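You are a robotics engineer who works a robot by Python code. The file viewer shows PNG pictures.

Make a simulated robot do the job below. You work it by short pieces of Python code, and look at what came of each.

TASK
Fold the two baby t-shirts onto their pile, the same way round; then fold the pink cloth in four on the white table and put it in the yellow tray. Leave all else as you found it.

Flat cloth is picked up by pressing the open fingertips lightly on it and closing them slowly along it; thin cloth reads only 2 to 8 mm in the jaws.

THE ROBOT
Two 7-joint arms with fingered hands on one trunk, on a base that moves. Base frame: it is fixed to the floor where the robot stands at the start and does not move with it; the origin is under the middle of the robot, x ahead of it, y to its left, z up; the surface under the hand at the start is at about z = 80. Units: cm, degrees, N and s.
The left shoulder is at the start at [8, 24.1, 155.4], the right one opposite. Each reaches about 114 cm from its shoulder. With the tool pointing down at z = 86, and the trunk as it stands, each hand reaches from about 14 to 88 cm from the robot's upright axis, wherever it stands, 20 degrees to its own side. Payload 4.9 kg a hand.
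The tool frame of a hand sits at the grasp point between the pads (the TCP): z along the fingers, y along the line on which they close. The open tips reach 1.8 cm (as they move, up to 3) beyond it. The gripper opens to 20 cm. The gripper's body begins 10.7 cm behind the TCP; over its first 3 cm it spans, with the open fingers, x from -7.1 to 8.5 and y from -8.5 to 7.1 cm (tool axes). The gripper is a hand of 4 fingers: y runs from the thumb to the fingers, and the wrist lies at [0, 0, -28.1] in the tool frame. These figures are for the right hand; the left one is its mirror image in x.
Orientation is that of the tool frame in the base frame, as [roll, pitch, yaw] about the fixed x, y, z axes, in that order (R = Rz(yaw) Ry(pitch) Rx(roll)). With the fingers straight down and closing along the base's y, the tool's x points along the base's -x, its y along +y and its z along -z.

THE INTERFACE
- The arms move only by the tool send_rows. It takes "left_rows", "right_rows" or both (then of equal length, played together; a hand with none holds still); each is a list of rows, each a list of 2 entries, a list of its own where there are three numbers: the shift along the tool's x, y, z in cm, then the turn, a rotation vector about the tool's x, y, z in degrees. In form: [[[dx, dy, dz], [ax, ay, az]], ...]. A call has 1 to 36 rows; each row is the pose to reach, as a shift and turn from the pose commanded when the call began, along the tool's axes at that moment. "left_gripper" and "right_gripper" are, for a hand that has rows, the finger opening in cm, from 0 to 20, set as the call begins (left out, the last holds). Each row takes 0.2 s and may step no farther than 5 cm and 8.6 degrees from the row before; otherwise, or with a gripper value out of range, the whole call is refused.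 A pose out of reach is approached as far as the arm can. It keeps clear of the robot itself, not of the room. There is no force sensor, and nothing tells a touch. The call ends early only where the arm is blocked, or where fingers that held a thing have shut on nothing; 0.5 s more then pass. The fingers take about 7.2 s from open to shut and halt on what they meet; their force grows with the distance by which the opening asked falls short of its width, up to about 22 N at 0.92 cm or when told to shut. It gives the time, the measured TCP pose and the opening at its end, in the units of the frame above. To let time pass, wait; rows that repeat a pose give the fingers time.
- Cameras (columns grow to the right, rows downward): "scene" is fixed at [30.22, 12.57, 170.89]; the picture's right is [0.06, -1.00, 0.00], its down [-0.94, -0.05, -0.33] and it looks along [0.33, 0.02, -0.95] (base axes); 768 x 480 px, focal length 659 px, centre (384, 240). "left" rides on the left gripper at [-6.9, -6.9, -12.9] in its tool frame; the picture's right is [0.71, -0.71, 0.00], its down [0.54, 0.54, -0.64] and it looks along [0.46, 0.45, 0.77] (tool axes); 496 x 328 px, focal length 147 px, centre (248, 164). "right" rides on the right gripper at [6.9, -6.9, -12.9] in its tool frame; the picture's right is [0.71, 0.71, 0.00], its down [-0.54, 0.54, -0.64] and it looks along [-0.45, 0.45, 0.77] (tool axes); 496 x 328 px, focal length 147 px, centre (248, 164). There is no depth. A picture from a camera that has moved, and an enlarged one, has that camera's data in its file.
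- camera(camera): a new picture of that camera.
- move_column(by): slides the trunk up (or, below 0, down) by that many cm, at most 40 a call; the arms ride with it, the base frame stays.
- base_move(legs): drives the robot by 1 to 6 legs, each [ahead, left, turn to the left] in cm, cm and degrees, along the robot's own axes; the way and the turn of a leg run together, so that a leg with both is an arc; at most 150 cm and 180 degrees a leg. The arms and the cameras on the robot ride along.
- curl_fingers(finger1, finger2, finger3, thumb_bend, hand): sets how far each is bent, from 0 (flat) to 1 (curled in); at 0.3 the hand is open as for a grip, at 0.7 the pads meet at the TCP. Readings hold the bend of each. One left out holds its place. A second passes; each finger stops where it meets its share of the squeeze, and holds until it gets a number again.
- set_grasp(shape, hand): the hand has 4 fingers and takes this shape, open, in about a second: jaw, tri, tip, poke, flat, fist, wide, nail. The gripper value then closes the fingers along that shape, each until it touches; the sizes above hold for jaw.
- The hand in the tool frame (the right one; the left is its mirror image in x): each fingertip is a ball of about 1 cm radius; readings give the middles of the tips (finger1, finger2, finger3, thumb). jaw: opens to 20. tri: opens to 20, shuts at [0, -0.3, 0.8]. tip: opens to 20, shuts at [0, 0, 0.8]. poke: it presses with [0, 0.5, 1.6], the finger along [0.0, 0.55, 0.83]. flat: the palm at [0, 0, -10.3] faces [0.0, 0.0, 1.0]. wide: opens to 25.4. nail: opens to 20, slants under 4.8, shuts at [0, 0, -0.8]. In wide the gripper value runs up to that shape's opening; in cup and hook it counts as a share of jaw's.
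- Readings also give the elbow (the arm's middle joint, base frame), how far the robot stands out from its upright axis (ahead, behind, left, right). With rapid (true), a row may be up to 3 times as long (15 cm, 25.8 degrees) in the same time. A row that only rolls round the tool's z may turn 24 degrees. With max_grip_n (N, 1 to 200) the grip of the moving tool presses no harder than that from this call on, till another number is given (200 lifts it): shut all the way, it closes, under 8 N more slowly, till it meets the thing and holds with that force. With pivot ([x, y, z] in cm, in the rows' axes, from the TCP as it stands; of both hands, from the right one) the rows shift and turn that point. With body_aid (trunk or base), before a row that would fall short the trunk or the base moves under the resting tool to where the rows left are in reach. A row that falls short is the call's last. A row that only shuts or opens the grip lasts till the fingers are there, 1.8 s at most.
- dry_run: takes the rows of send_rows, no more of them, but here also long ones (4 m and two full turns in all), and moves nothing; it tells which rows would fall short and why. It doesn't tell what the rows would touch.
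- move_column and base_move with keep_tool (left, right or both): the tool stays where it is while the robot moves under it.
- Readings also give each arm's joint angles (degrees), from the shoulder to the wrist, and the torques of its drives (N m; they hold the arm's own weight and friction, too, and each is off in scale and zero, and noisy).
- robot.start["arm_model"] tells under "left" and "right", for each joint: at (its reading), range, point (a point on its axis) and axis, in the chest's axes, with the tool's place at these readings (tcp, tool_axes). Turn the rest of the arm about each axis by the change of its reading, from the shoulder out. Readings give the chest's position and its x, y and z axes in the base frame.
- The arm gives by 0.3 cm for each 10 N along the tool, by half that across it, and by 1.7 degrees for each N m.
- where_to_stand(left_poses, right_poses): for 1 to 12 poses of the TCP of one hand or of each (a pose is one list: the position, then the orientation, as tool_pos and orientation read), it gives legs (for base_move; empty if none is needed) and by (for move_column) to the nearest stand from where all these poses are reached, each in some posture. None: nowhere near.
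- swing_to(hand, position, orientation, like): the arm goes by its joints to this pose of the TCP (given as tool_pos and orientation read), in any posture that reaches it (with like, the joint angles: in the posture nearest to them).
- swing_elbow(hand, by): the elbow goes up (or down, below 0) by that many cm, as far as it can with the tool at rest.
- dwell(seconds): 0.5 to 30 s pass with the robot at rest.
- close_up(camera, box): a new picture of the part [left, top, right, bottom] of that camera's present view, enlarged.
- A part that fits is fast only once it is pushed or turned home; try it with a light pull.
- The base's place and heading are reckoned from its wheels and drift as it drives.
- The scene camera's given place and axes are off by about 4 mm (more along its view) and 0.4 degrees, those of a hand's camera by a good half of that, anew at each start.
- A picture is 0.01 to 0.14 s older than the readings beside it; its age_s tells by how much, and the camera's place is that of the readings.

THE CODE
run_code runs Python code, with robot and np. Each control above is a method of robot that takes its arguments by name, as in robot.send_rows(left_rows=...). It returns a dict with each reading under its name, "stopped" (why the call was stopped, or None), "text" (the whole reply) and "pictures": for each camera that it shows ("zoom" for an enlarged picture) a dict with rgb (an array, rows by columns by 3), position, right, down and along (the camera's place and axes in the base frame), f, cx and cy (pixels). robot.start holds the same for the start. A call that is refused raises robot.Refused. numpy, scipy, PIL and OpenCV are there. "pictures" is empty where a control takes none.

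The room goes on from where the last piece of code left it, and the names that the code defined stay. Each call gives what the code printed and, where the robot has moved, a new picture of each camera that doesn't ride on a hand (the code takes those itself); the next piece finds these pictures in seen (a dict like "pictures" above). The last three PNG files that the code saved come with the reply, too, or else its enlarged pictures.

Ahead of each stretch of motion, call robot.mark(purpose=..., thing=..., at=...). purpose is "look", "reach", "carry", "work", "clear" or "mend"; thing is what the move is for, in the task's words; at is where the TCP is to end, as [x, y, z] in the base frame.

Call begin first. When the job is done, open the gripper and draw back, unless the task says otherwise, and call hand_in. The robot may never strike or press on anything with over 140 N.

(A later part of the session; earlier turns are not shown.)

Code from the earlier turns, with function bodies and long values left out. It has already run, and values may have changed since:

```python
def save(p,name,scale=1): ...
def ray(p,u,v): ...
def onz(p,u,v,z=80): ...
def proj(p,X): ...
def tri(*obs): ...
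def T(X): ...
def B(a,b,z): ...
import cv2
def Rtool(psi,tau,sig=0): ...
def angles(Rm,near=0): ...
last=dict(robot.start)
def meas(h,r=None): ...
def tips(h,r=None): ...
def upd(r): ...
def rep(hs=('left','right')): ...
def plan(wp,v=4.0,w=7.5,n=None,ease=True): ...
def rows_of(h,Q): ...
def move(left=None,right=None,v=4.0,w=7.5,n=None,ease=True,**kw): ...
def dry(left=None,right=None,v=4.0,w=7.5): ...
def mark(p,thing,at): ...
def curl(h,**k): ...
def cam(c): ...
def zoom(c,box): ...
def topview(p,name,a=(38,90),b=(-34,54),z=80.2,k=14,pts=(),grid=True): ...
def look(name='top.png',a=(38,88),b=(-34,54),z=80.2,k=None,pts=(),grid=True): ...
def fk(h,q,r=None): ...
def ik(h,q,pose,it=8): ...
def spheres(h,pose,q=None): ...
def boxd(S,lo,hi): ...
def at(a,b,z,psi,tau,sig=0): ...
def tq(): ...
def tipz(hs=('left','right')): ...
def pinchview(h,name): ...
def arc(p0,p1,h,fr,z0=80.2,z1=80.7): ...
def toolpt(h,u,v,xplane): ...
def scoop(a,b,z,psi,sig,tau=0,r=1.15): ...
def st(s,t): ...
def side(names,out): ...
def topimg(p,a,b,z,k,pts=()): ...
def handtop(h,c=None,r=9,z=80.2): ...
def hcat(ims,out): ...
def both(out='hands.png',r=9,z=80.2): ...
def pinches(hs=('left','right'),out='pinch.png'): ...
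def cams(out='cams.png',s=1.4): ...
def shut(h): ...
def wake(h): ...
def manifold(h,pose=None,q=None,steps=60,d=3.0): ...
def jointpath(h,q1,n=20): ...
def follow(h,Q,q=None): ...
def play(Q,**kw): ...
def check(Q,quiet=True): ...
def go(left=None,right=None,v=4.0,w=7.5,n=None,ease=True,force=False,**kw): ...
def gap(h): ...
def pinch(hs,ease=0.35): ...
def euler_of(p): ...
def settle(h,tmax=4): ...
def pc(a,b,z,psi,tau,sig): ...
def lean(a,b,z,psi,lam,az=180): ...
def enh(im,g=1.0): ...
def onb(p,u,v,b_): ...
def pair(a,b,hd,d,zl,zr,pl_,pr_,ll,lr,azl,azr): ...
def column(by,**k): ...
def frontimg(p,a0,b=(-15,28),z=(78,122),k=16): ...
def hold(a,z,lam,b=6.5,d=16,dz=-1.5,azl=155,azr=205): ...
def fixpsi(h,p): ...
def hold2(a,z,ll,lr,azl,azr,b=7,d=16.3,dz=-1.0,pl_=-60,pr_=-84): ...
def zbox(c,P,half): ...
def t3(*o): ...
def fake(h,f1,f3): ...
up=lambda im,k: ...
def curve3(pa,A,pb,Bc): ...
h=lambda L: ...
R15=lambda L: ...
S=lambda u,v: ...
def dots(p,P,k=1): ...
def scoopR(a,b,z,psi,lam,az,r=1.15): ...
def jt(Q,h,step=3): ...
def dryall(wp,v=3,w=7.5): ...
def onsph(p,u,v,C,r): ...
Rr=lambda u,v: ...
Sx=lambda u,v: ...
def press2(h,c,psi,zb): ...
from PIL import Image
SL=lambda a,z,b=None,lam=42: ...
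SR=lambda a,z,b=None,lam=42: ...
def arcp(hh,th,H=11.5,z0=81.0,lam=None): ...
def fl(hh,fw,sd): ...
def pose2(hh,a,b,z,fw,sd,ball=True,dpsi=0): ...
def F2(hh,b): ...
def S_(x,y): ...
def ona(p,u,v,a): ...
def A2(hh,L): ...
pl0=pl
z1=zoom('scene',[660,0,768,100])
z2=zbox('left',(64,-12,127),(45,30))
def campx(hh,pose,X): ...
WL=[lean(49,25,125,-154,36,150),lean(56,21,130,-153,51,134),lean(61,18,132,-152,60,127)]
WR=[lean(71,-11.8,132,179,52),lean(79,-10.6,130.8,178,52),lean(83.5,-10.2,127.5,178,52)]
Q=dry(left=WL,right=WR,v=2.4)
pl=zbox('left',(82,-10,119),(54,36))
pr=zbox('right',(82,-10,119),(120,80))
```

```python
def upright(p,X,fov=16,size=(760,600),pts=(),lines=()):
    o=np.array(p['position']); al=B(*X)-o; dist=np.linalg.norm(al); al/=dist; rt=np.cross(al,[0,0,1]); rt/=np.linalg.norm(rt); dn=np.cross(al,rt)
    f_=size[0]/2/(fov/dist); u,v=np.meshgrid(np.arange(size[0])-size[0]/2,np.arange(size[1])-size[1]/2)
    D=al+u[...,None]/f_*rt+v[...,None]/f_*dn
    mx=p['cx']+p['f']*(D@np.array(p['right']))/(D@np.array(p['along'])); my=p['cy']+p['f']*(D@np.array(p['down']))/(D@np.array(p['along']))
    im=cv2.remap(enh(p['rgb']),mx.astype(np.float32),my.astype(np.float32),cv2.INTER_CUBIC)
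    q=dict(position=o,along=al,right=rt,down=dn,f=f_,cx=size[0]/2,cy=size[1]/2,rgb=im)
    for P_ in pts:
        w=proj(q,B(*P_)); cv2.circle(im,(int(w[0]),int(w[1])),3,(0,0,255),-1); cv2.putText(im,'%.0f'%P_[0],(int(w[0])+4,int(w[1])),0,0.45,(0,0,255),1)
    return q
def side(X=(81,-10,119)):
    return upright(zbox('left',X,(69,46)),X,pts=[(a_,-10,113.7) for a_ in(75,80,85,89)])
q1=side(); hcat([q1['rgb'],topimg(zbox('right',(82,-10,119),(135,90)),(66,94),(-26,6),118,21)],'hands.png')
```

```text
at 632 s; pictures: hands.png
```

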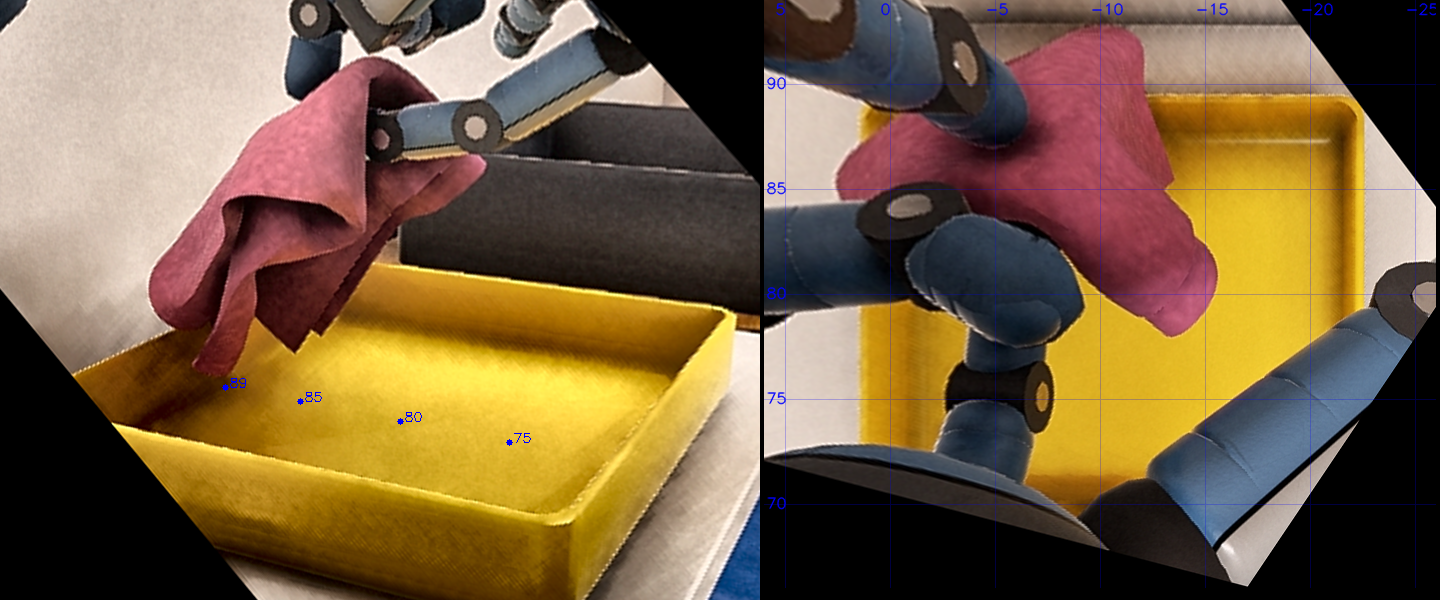

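```python
print('right corners',t3((pl,383/1.5,165/1.5),(pr,(1145-748)/1.5,168/1.5)),t3((pl,378/1.5,197/1.5),(pr,(1145-748)/1.5,168/1.5)))
print('ridge',t3((pl,520/1.5,82/1.5),(pr,(1057-748)/1.5,88/1.5)))
print('near right corner',t3((pl,388/1.5,425/1.5),(pr,(1232-748)/1.5,282/1.5)))
def onb(p,u,v,b):
    o=T(np.array(p['position'])); _,d=ray(p,u,v); d=T(np.array(p['position'])+d)-o; return (o+d*(b-o[1])/d[1]).round(1)
for b_ in(-3,-5,-7): print(b_,'lowleaf left corner',onb(q1,195,374,b_),'near-left',onb(q1,365,228,b_))
print(tips('right').round(1))
```

```text
right corners (array([ 86.4, -12.4, 115.1]), [[-4.3, 2.6], [-3.6, -1.9]]) (array([ 85.6, -12.7, 116.1]), [[0.7, -0.4], [0.6, 0.3]])
ridge (array([ 93.5, -11.1, 117. ]), [[-7.0, 2.3], [-4.9, -2.4]])
near right corner (array([ 77.9, -14.4, 124.4]), [[-2.4, 2.1], [-4.2, -2.8]])
-3 lowleaf left corner [ 85.6  -3.  117.2] near-left [ 78.   -3.  123.9]
-5 lowleaf left corner [ 87.1  -5.  116.3] near-left [ 79.1  -5.  123.4]
-7 lowleaf left corner [ 88.5  -7.  115.4] near-left [ 80.1  -7.  122.8]
[[ 81.  -25.4 128.7]
 [ 82.9 -10.1 126.2]
 [ 78.4 -12.7 131.3]
 [ 83.9 -10.2 127.9]]
at 632 s; pictures: none, as the robot has not moved
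```

```python
WR=[lean(85.0,-11.2,126.2,178,52),lean(84.8,-11.2,125.0,178,52),lean(83.0,-10.9,123.6,178,51),lean(81.2,-10.5,121.7,178,49),lean(79.7,-10.2,119.4,178,45)]
mark('carry','pink cloth',lean(78.2,-10,116,178,25))
go(right=WR,v=1.2,w=4); print('gap',gap('right'))
q1=side(); pr=zbox('right',(82,-10,116),(135,90)); hcat([q1['rgb'],up(enh(pr['rgb']),1.5)],'hands.png')
```

```text
12 rows OK {} 
gap 0.03975488723523268
at 635 s; pictures: scene, hands.png
```

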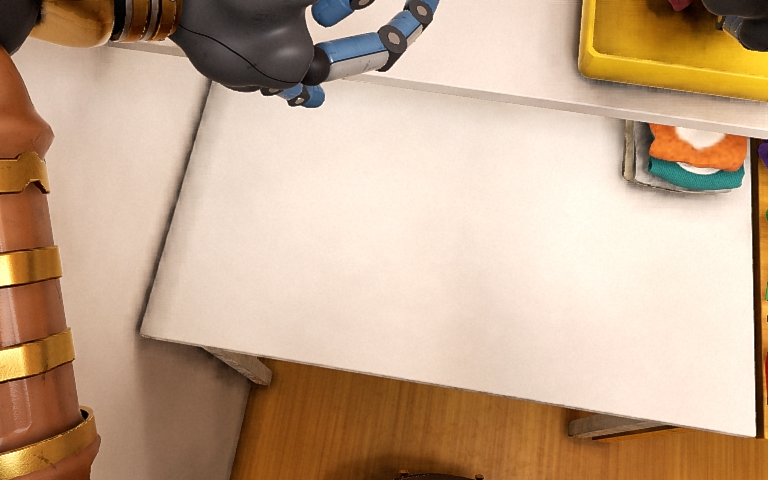

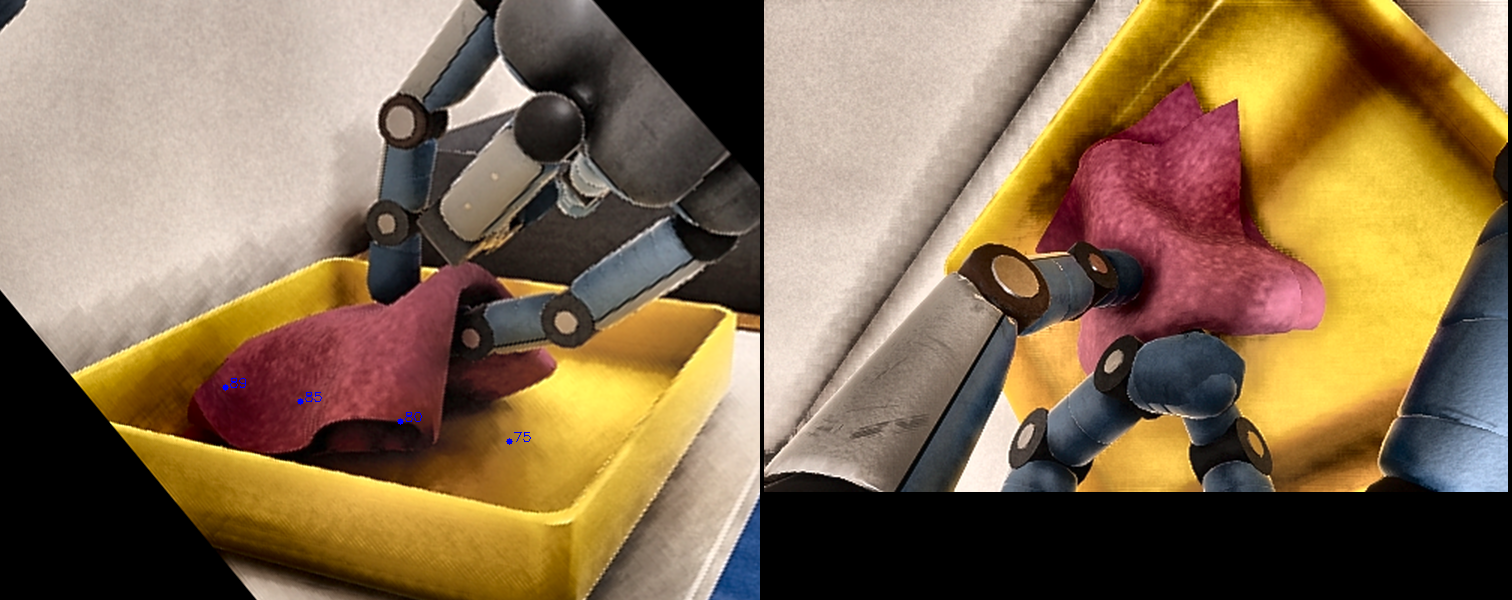

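```python
q1=upright(zbox('left',(81,-9,116),(45,30)),(81,-9,116),fov=11)
hcat([q1['rgb'],topimg(pr,(68,92),(-24,4),114.0,24)],'hands.png'); print(tips('right').round(1))
```

```text
[[ 77.3 -25.4 121. ]
 [ 78.8 -10.1 118.2]
 [ 75.  -12.7 123.9]
 [ 80.  -10.2 119.8]]
at 635 s; pictures: hands.png
```

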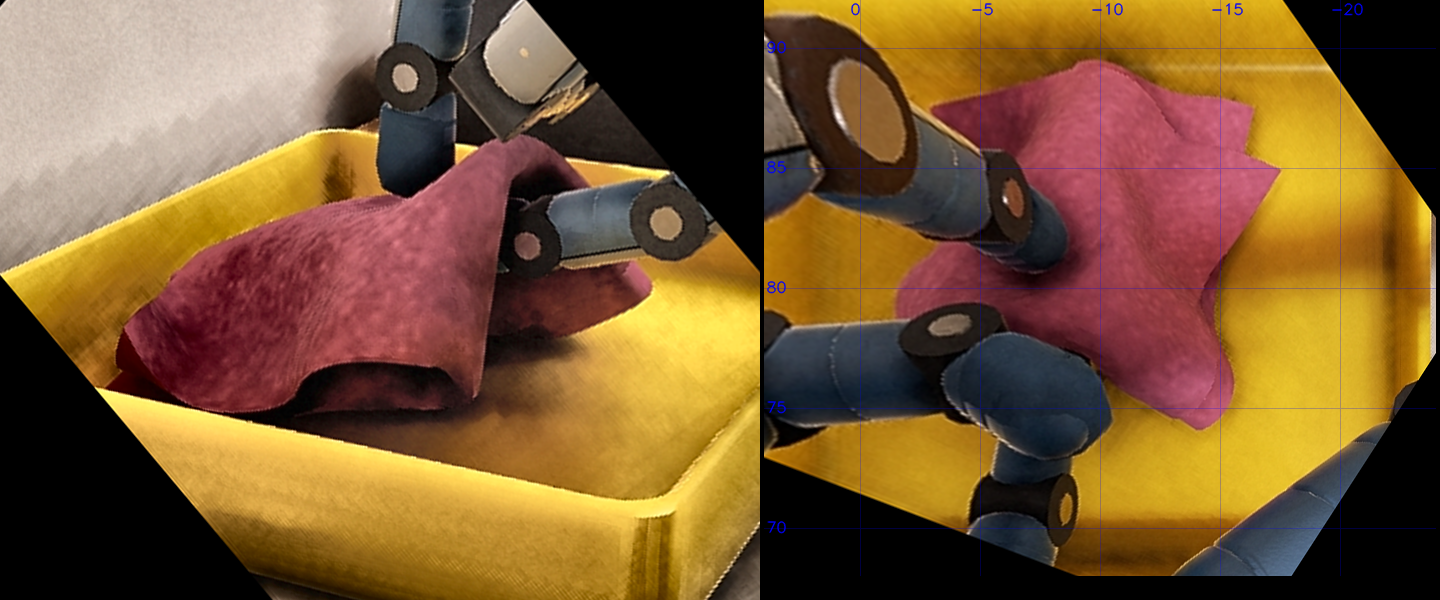

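```python
WR=[lean(78.9,-10.1,117.6,178,38),lean(78.5,-10.0,116.0,178,29)]
go(right=WR,v=1.0,w=3.5); print('gap',gap('right')); print(tips('right').round(1))
q1=upright(zbox('left',(81,-9,116),(45,30)),(81,-9,116),fov=11); pr=zbox('right',(82,-10,115),(135,90))
hcat([q1['rgb'],topimg(pr,(68,92),(-24,4),114.0,24)],'hands.png')
```

```text
7 rows BAD {'r shelf': (0.9, 6)} {'right': [-9.0, 13.0, 2.0, 88.0, -7.0, -73.0, -165.0]}
Traceback (most recent call last):
  File "code267", line 2, in <module>
    go(right=WR,v=1.0,w=3.5); print('gap',gap('right')); print(tips('right').round(1))
    ~~^^^^^^^^^^^^^^^^^^^^^^
  File "code40", line 39, in go
    if not check(Q) and not force: raise RuntimeError('check failed')
                                   ^^^^^^^^^^^^^^^^^^^^^^^^^^^^^^^^^^
RuntimeError: check failed
at 635 s; pictures: none, as the robot has not moved
```

```python
WR=[lean(78.9,-10.1,117.7,178,38),lean(78.5,-10.0,116.3,178,29)]
go(right=WR,v=1.0,w=3.5); print('gap',gap('right')); print(tips('right').round(1))
q1=upright(zbox('left',(81,-9,116),(45,30)),(81,-9,116),fov=11); pr=zbox('right',(82,-10,115),(135,90))
hcat([q1['rgb'],topimg(pr,(68,92),(-24,4),114.0,24)],'hands.png')
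```

```text
7 rows OK {'r shelf': (1.2, 6)} 
gap 0.03975488723522824
[[ 76.6 -25.2 118.4]
 [ 77.4  -9.9 115.4]
 [ 75.2 -12.5 121.9]
 [ 79.  -10.  116.6]]
at 637 s; pictures: scene, hands.png
```

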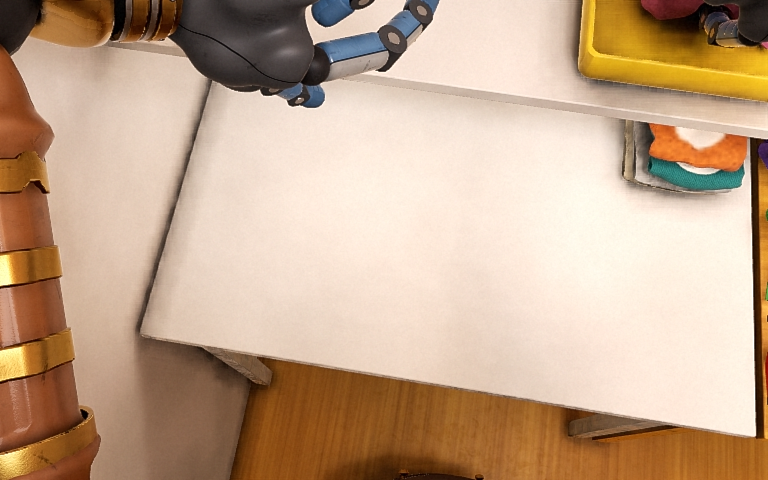

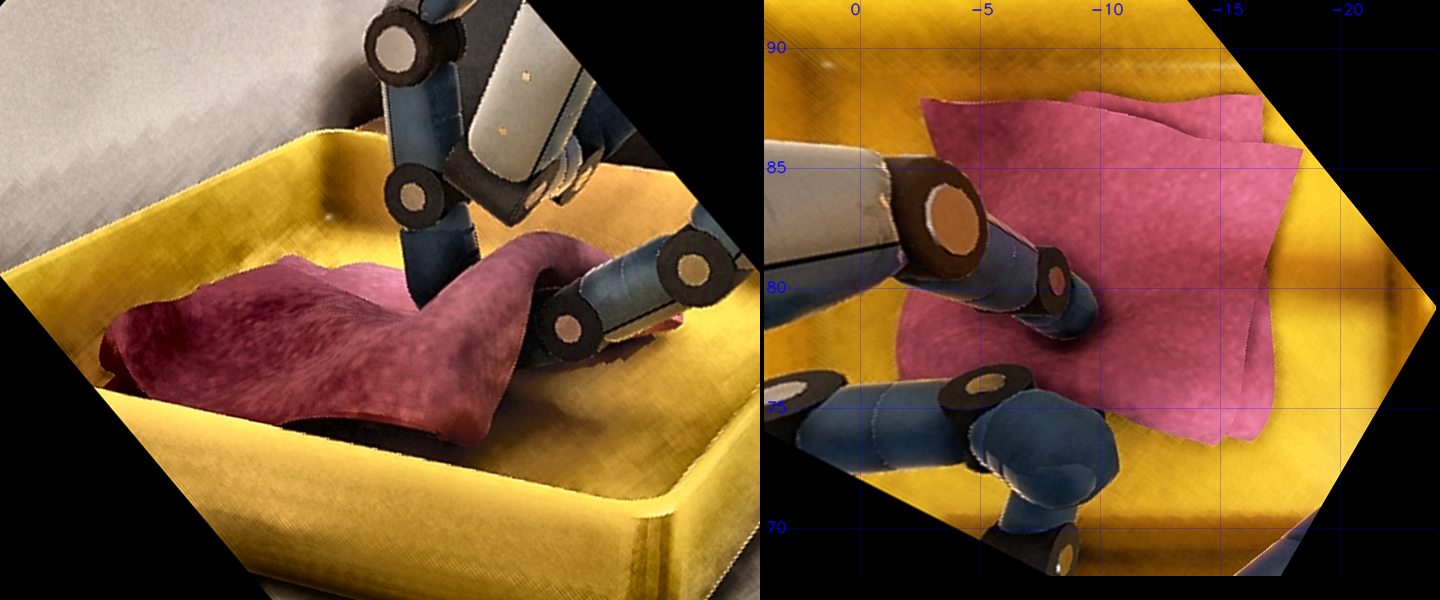

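```python
m=meas('right'); Rm=Rtool(*m[3:])
J=[onb(q1,567,328,-8.9),onb(q1,690,268,-8.8)]; Jt=[Rm.T@(j-m[:3]) for j in J]; print(J,np.round(Jt,1))
mark('clear','pink cloth',scoopR(73.3,-10,117,178,5,180))
curl('right',thumb_bend=0.35); upd(robot.dwell(seconds=0.8))
def rimclear(P_):
    Rm=Rtool(*P_[3:]); ch=[np.array([0,1.15,0.8]),np.r_[0,Jt[0][1:]],np.r_[0,Jt[1][1:]],np.array([0,6,-9.5])]; best=9
    for i in range(3):
        for u in np.linspace(0,1,6):
            X=P_[:3]+Rm@(ch[i]*(1-u)+ch[i+1]*u); d=np.hypot(max(X[0]-69.4,68.7-X[0],0),max(X[2]-117.0,0))-1.15; best=min(best,d)
    return round(best,2)
for c_ in [(77.4,115.4,29),(76,115.3,20),(74.8,115.3,10),(74,115.4,5),(73.5,115.8,3),(73.2,116.6,3),(73,118,5)]:
    print(c_,rimclear(scoopR(c_[0],-10,c_[1],178,c_[2],180)))
q1=upright(zbox('left',(81,-9,116),(45,30)),(81,-9,116),fov=11); pr=zbox('right',(82,-10,115),(135,90))
hcat([q1['rgb'],topimg(pr,(68,92),(-24,4),114.3,24)],'hands.png'); print(tips('right').round(1))
```

```text
[array([ 75.2,  -8.9, 116.2]), array([ 71.8,  -8.8, 118.5])] [[-0.9  2.9 -0.7]
 [-1.   4.8 -4.4]]
(77.4, 115.4, 29) 1.4
(76, 115.3, 20) 1.27
(74.8, 115.3, 10) 1.29
(74, 115.4, 5) 1.06
(73.5, 115.8, 3) 0.96
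(73.2, 116.6, 3) 1.1
(73, 118, 5) 1.8
[[ 76.6 -25.2 118.5]
 [ 77.6  -9.9 115.7]
 [ 75.2 -12.5 121.9]
 [ 86.9 -10.3 120.7]]
at 639 s; pictures: scene, hands.png
```

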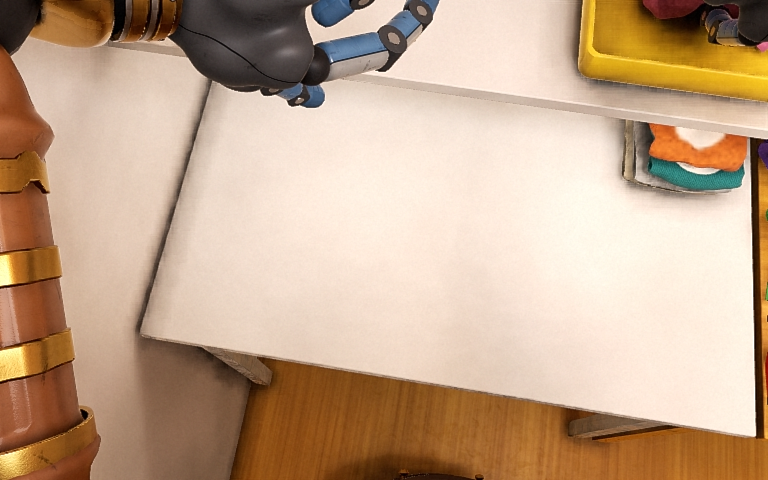

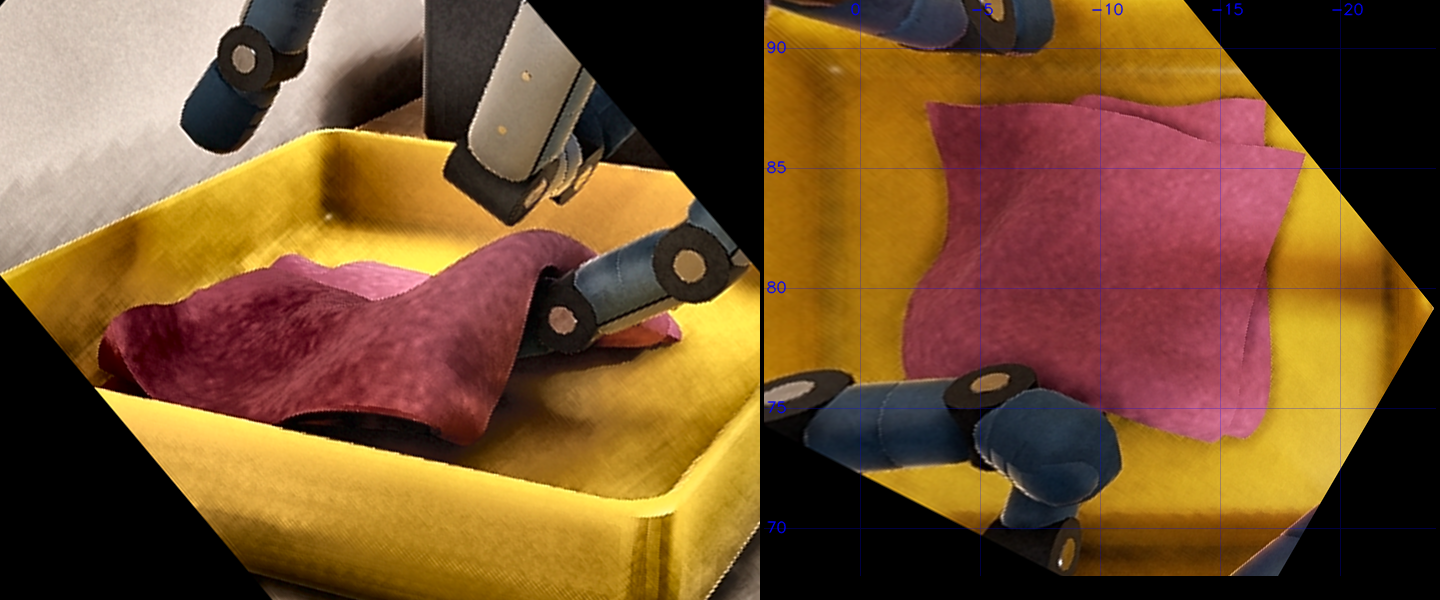

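```python
WR=[scoopR(76.1,-10,115.35,178,20,180),scoopR(74.8,-10,115.3,177,11,180),scoopR(73.7,-10,115.45,176,5,180)]
Q=dry(right=WR,v=1.2,w=5); check(Q,False); print(min(rimclear(p_) for p_ in Q['right']))
go(right=WR,v=1.2,w=5,force=True); print(tips('right').round(1))
q1=upright(zbox('left',(80,-9,116),(45,30)),(80,-9,116),fov=11); pr=zbox('right',(80,-10,115),(135,90))
hcat([q1['rgb'],topimg(pr,(68,92),(-24,4),114.3,24)],'hands.png')
```

```text
7 rows: every row is in reach
right fingertips at the last pose, as now bent (base frame): [[70.6, -32.6, 118.3], [72.4, -17.4, 115.4], [72.4, -20.1, 122.0], [82.9, -19.2, 116.1]]
7 rows OK {'r shelf': (1.1, 3), 'r wall': (9.2, 0), 'r table': (37.1, 3), 'r ik': (-0.0, 6), 'r lim': (6.0, 3), 'arms': (22.0, 0)} {'right': [-8.0, 24.0, 4.0, 78.0, -2.0, -96.0, -165.0]}
0.84
7 rows OK {'r shelf': (1.1, 3)} 
[[ 73.5 -25.2 118.3]
 [ 73.8 -10.  115.4]
 [ 74.1 -12.6 122. ]
 [ 84.9 -10.7 116.3]]
at 641 s; pictures: scene, hands.png
```

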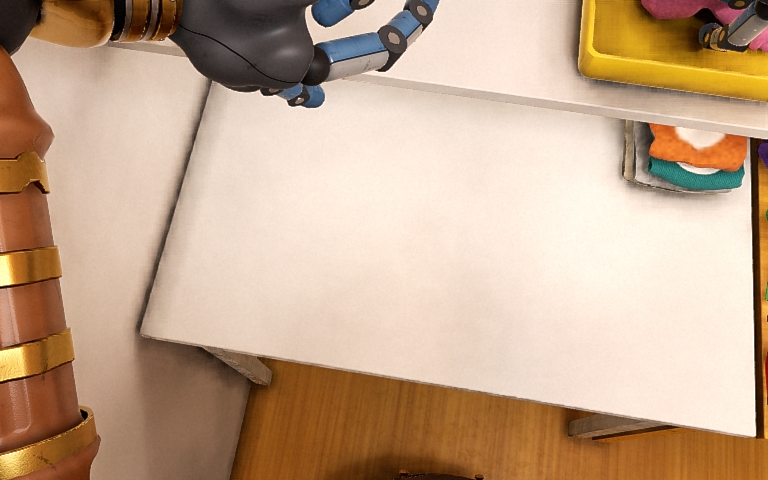

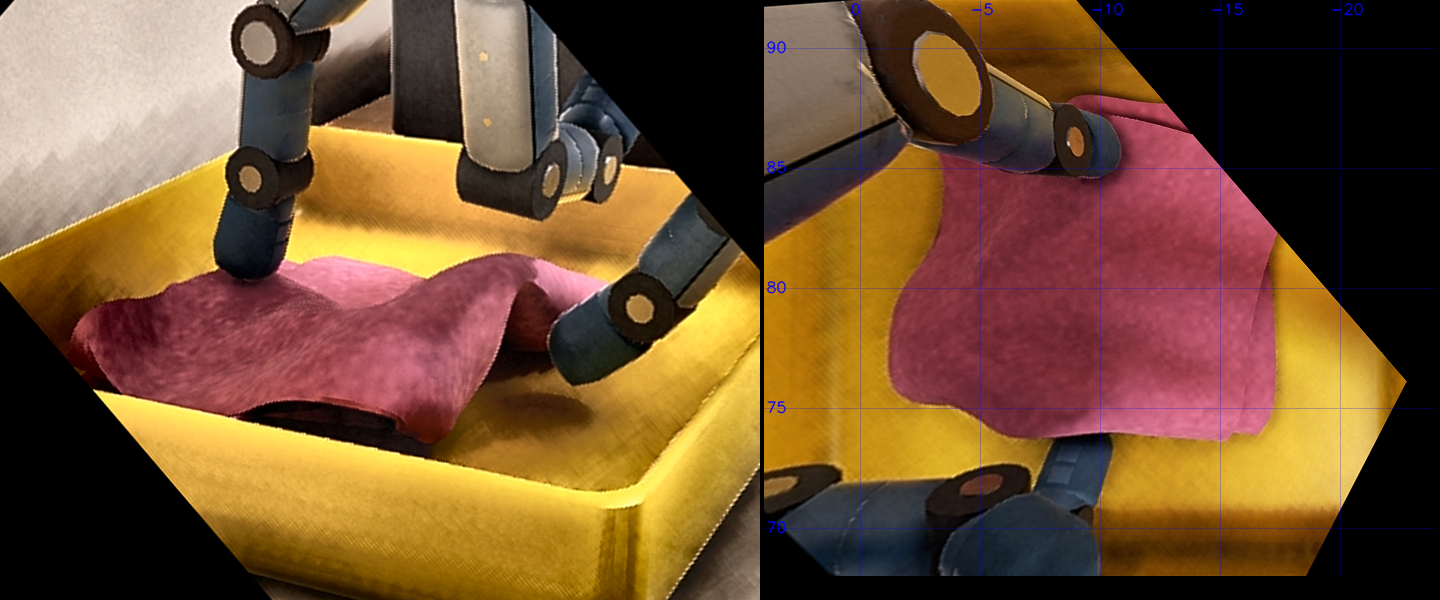

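```python
PR=lambda a_,b_,z_,fw,sd: pose2('right',a_,b_,z_,fw,sd,True,-4)
WR=[PR(73.0,-10,116.7,4,-1),PR(73.2,-9.6,119.3,4,-4),PR(75.6,-8.6,120,3,-7),PR(76.2,-8.3,118,3,-7),PR(76.2,-8.3,115.2,3,-7)]
Q=dry(right=WR,v=1.2,w=5); check(Q,False); print([rimclear(p_) for p_ in Q['right']])
Rm=Rtool(*WR[-1][3:]); print((WR[-1][:3]+np.array(last['right_fingertips'])@Rm.T).round(1))
```

```text
12 rows: every row is in reach
right fingertips at the last pose, as now bent (base frame): [[73.4, -30.7, 120.0], [75.1, -15.9, 115.2], [75.5, -17.8, 122.0], [86.0, -17.8, 115.7]]
12 rows OK {'r shelf': (1.0, 11), 'r wall': (8.6, 11), 'r table': (37.6, 0), 'r ik': (-0.0, 11), 'r lim': (6.8, 0), 'arms': (21.3, 4)} {'right': [-11.0, 31.0, 1.0, 66.0, -8.0, -96.0, -162.0]}
[np.float64(0.81), np.float64(0.86), np.float64(1.57), np.float64(2.54), np.float64(3.54), np.float64(4.43), np.float64(5.13), np.float64(4.72), np.float64(4.19), np.float64(3.6), np.float64(3.21), np.float64(3.03)]
[[ 76.2 -23.1 120. ]
 [ 76.3  -8.4 115.2]
 [ 76.9 -10.1 122. ]
 [ 87.4  -9.  115.7]]
at 641 s; pictures: scene
```

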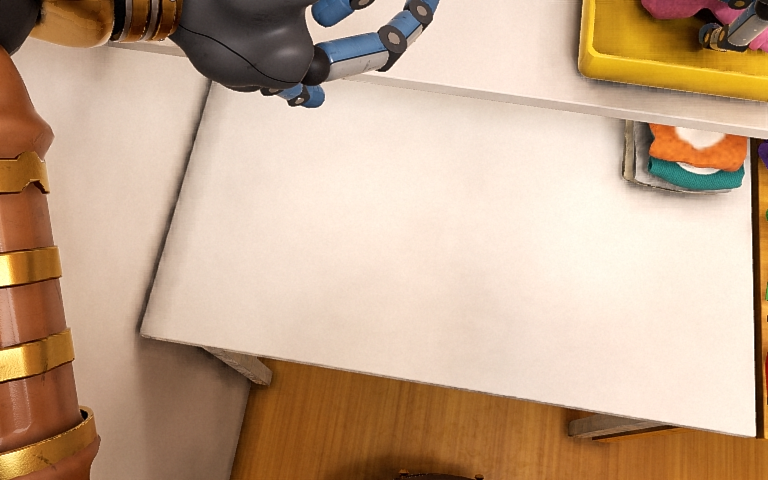

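```python
mark('work','pink cloth',WR[-1])
go(right=WR[:3],v=1.4,w=5,force=True)
q1=upright(zbox('left',(80,-9,116),(45,30)),(80,-9,116),fov=11); pr=zbox('right',(80,-10,115),(135,90))
hcat([q1['rgb'],topimg(pr,(68,92),(-24,4),114.3,24)],'hands.png')
```

```text
7 rows OK {'r shelf': (1.6, 0)}
at 643 s; pictures: scene, hands.png
```

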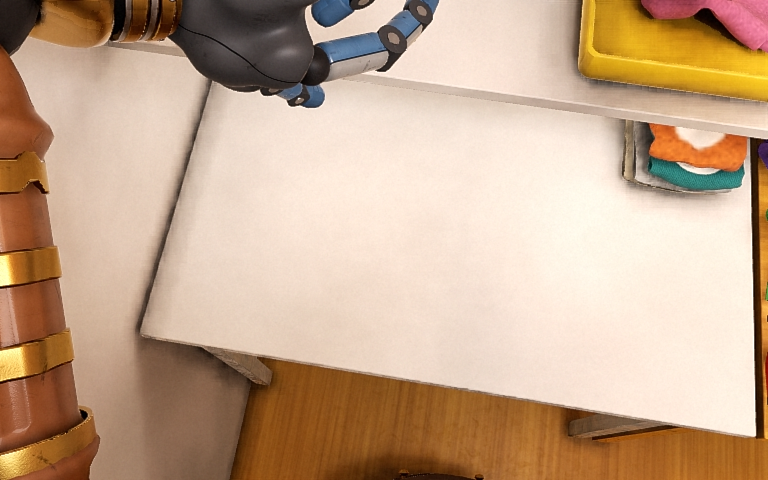

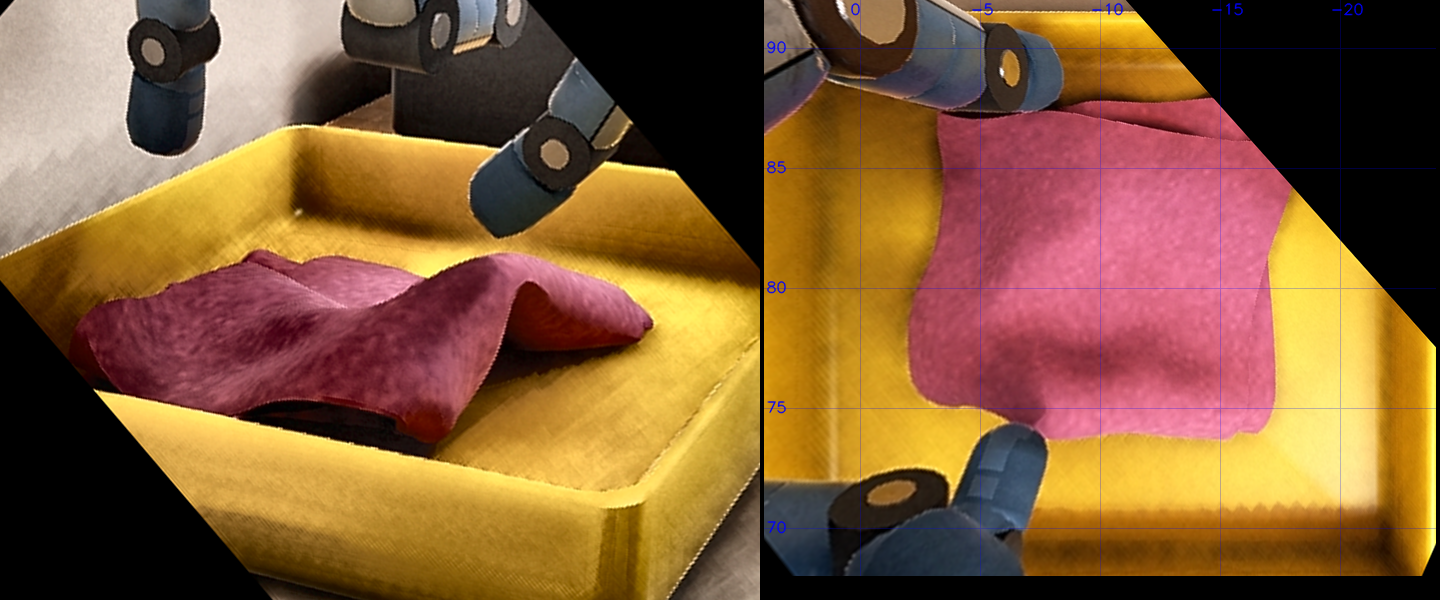

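```python
go(right=[PR(76.0,-9.0,118,3,-7),PR(76.0,-9.0,115.15,3,-7)],v=0.9,w=5,force=True); tipz(['right'])
q0=upright(zbox('left',(80,-9,116),(45,30)),(80,-9,116),fov=11)
mark('clear','pink cloth',PR(75,-9.5,122,6,-5))
go(right=[PR(75.9,-9.0,117.5,3,-7),PR(75,-9.5,122,6,-5)],v=1.5,w=5,force=True)
q1=upright(zbox('left',(80,-9,116),(45,30)),(80,-9,116),fov=11); pr=zbox('right',(80,-10,115),(135,90))
hcat([q0['rgb'],q1['rgb']],'l.png')
hcat([topimg(pr,(68,92),(-24,4),114.3,24),up(enh(pr['rgb']),1.5)],'hands.png')
```

```text
8 rows BAD {'r shelf': (0.9, 7)} {'right': [-9.0, 30.0, -0.0, 67.0, -8.0, -96.0, -162.0]}
   right tip bottoms [114.07 114.57] dz -0.08 dang [ 0.2  0.2 -0.2] gap 9.02 [0.0, 0.7, 1.0, 0.36]
7 rows OK {'r shelf': (1.4, 0)}
at 647 s; pictures: scene, l.png, hands.png
```

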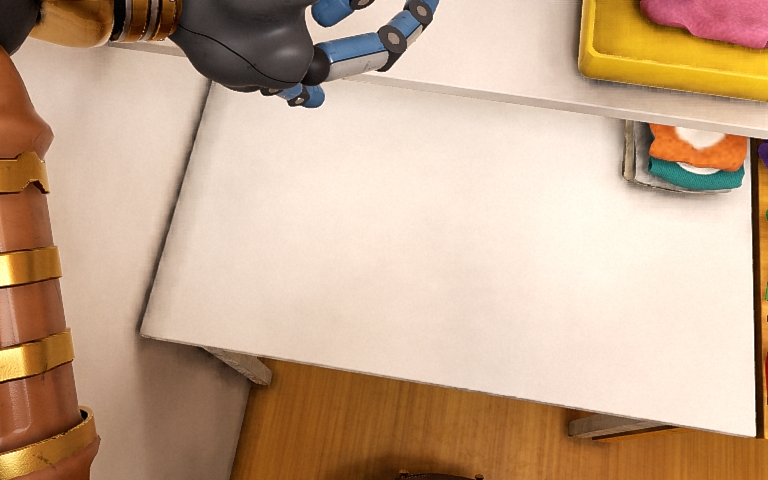

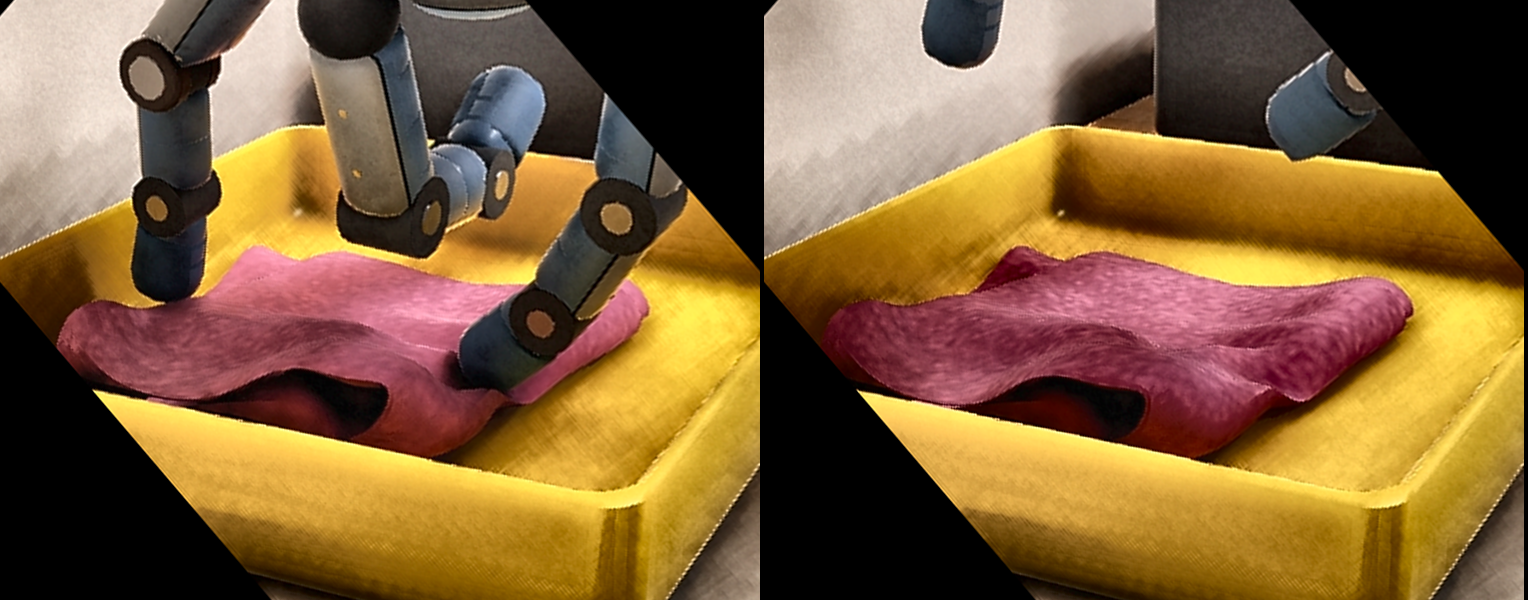

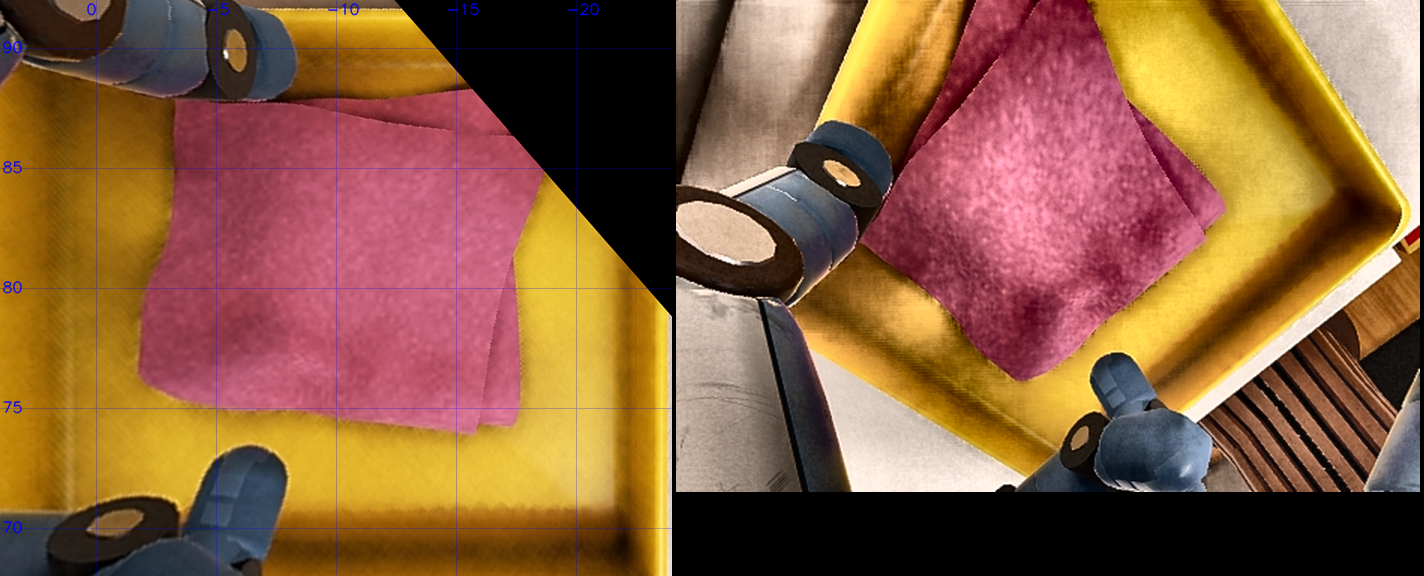

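```python
WR=[lean(72,-10.5,127,174,15),lean(60,-14,129,170,30),lean(50,-17,126,166,42)]
WL=[lean(58,20,131,-152,55,131),lean(52,23.5,128,-153,44,144),lean(46,26,124,-154,34,160)]
Q=dry(left=WL,right=WR,v=3); check(Q,False)
mark('clear','pink cloth',WR[-1])
go(left=WL,right=WR,v=3,left_gripper=20,right_gripper=20)
rep()
pr=cam('right'); pl=cam('left')
Image.fromarray(up(enh(pr['rgb']),2.6)).save('r.png')
```

```text
13 rows: every row is in reach
left fingertips at the last pose, as now bent (base frame): [[44.1, 34.0, 119.9], [47.6, 20.9, 123.7], [44.4, 25.2, 128.4], [56.7, 25.3, 128.0]]
right fingertips at the last pose, as now bent (base frame): [[41.9, -36.3, 125.7], [47.4, -21.7, 125.5], [43.0, -24.0, 130.5], [55.1, -25.1, 132.6]]
13 rows OK {'l shelf': (10.4, 0), 'l wall': (10.1, 1), 'l table': (38.8, 12), 'l ik': (-0.0, 12), 'l lim': (12.2, 12), 'r shelf': (8.6, 0), 'r wall': (10.3, 0), 'r table': (44.6, 12), 'r ik': (-0.0, 12), 'r lim': (8.4, 12), 'arms': (22.4, 0)} {'left': [-23.0, -26.0, 22.0, 135.0, 21.0, -78.0, -152.0], 'right': [-9.0, -31.0, -1.0, 139.0, -12.0, -67.0, -150.0]}
13 rows OK {} 
left pose [  45.47   26.19  124.78 -148.47  -26.24   23.07] err [-0.11  0.04  0.12] w 19.9 bend [0.3, 0.3, 0.3, 0.29]
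   wrist [ 30.55  31.61 147.97] elbow [ -9.71  31.28 137.7 ] q [-23.3, -26.4, 22.7, 134.9, 21.6, -77.4, -152.6]
right pose [ 49.41 -16.99 126.65 161.92  12.09  40.26] err [-0.05  0.01  0.06] w 19.81 bend [0.0, 0.3, 0.0, 0.3]
   wrist [ 30.7  -17.08 147.62] elbow [ -8.36 -28.49 139.  ] q [-10.2, -31.0, -0.5, 138.7, -11.8, -67.5, -149.5]
t 649.6 stopped None
at 650 s; pictures: scene, r.png
```

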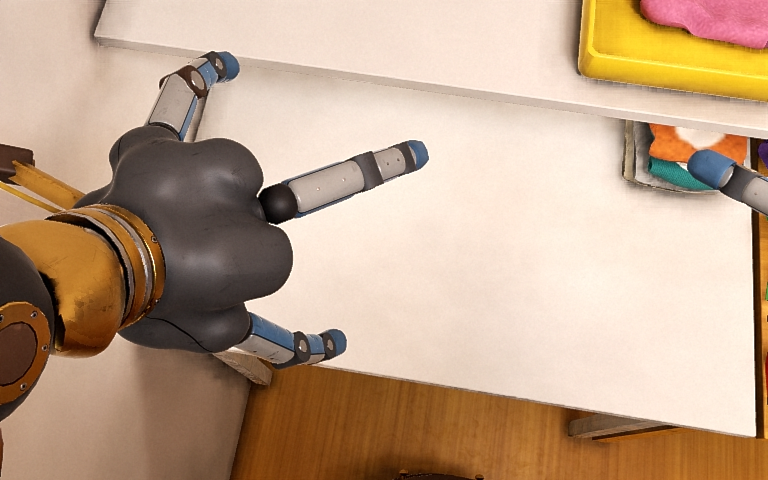

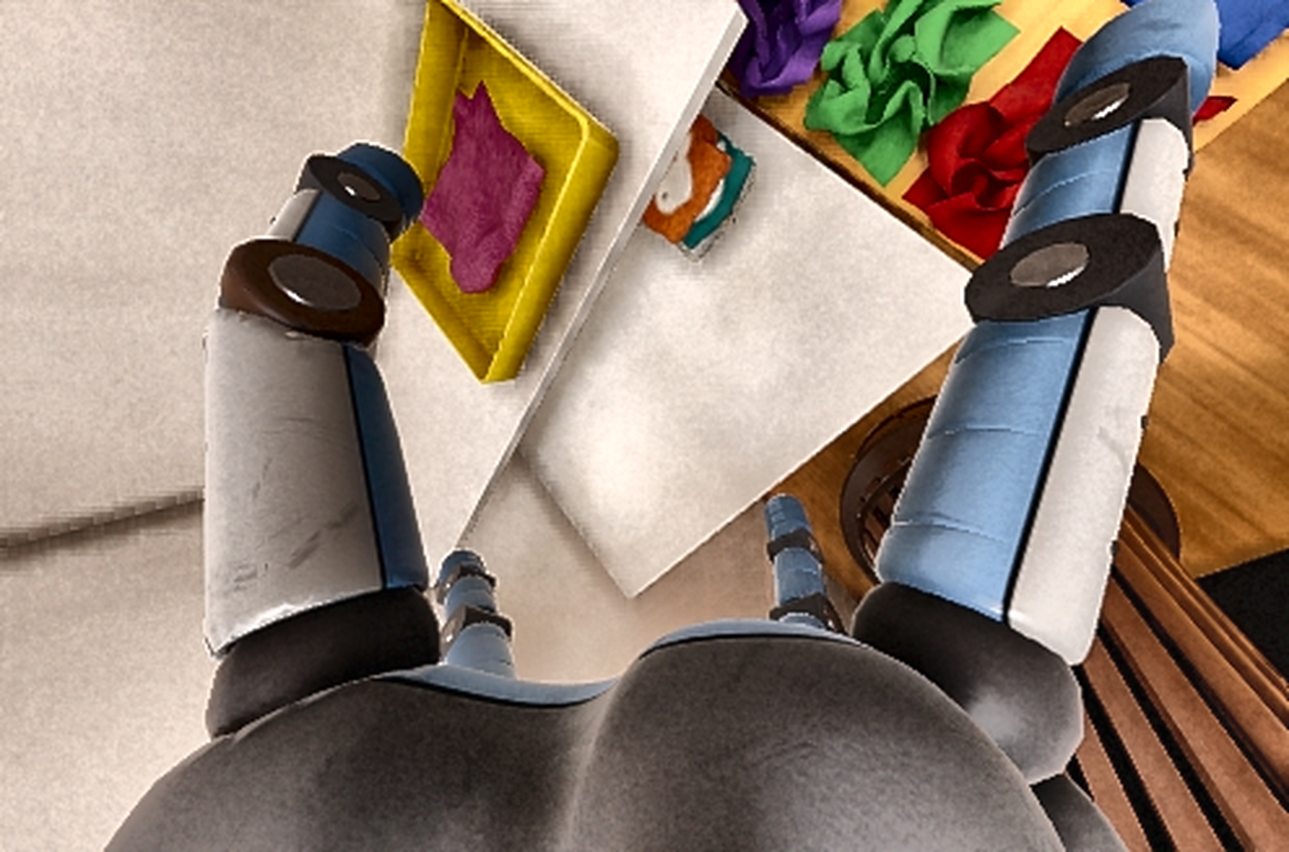

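```python
a1=topimg(zbox('right',(80,-10,114),(90,60)),(66,93),(-26,6),114.3,19)
X=(81,-21,86); q2=upright(zbox('left',X,(39,26)),X,fov=16,size=(560,510))
z3=zoom('scene',[610,105,768,205])
hcat([a1,q2['rgb']],'final.png'); Image.fromarray(z3['rgb']).save('pile.png')
```

```text
at 650 s; pictures: final.png, pile.png
```

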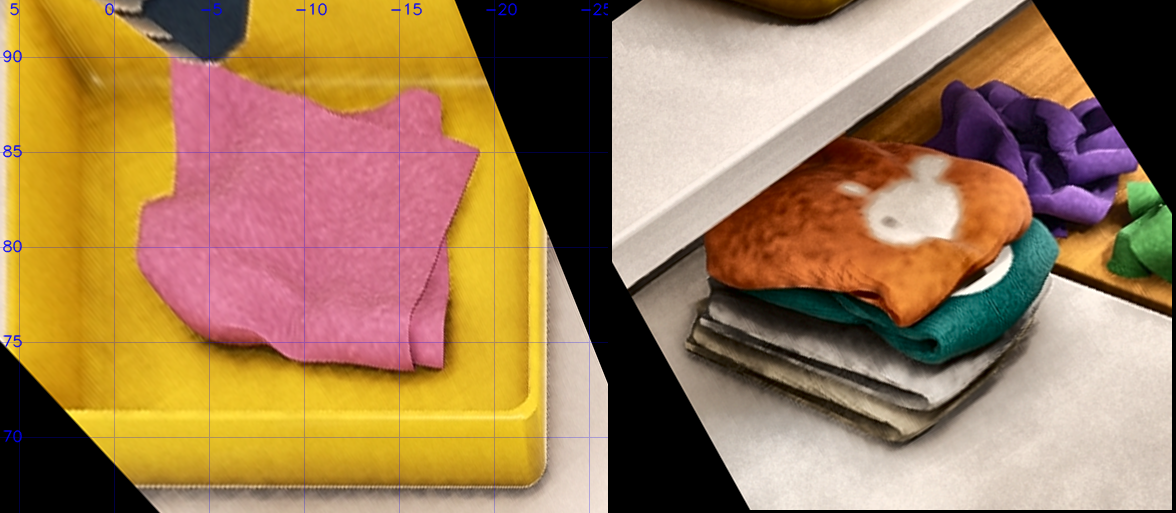

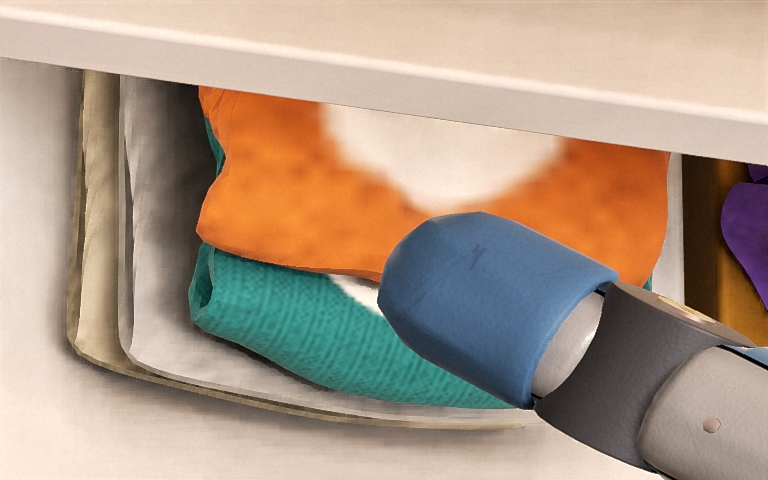

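Request:
hand_in()

```text
Handed in.
```

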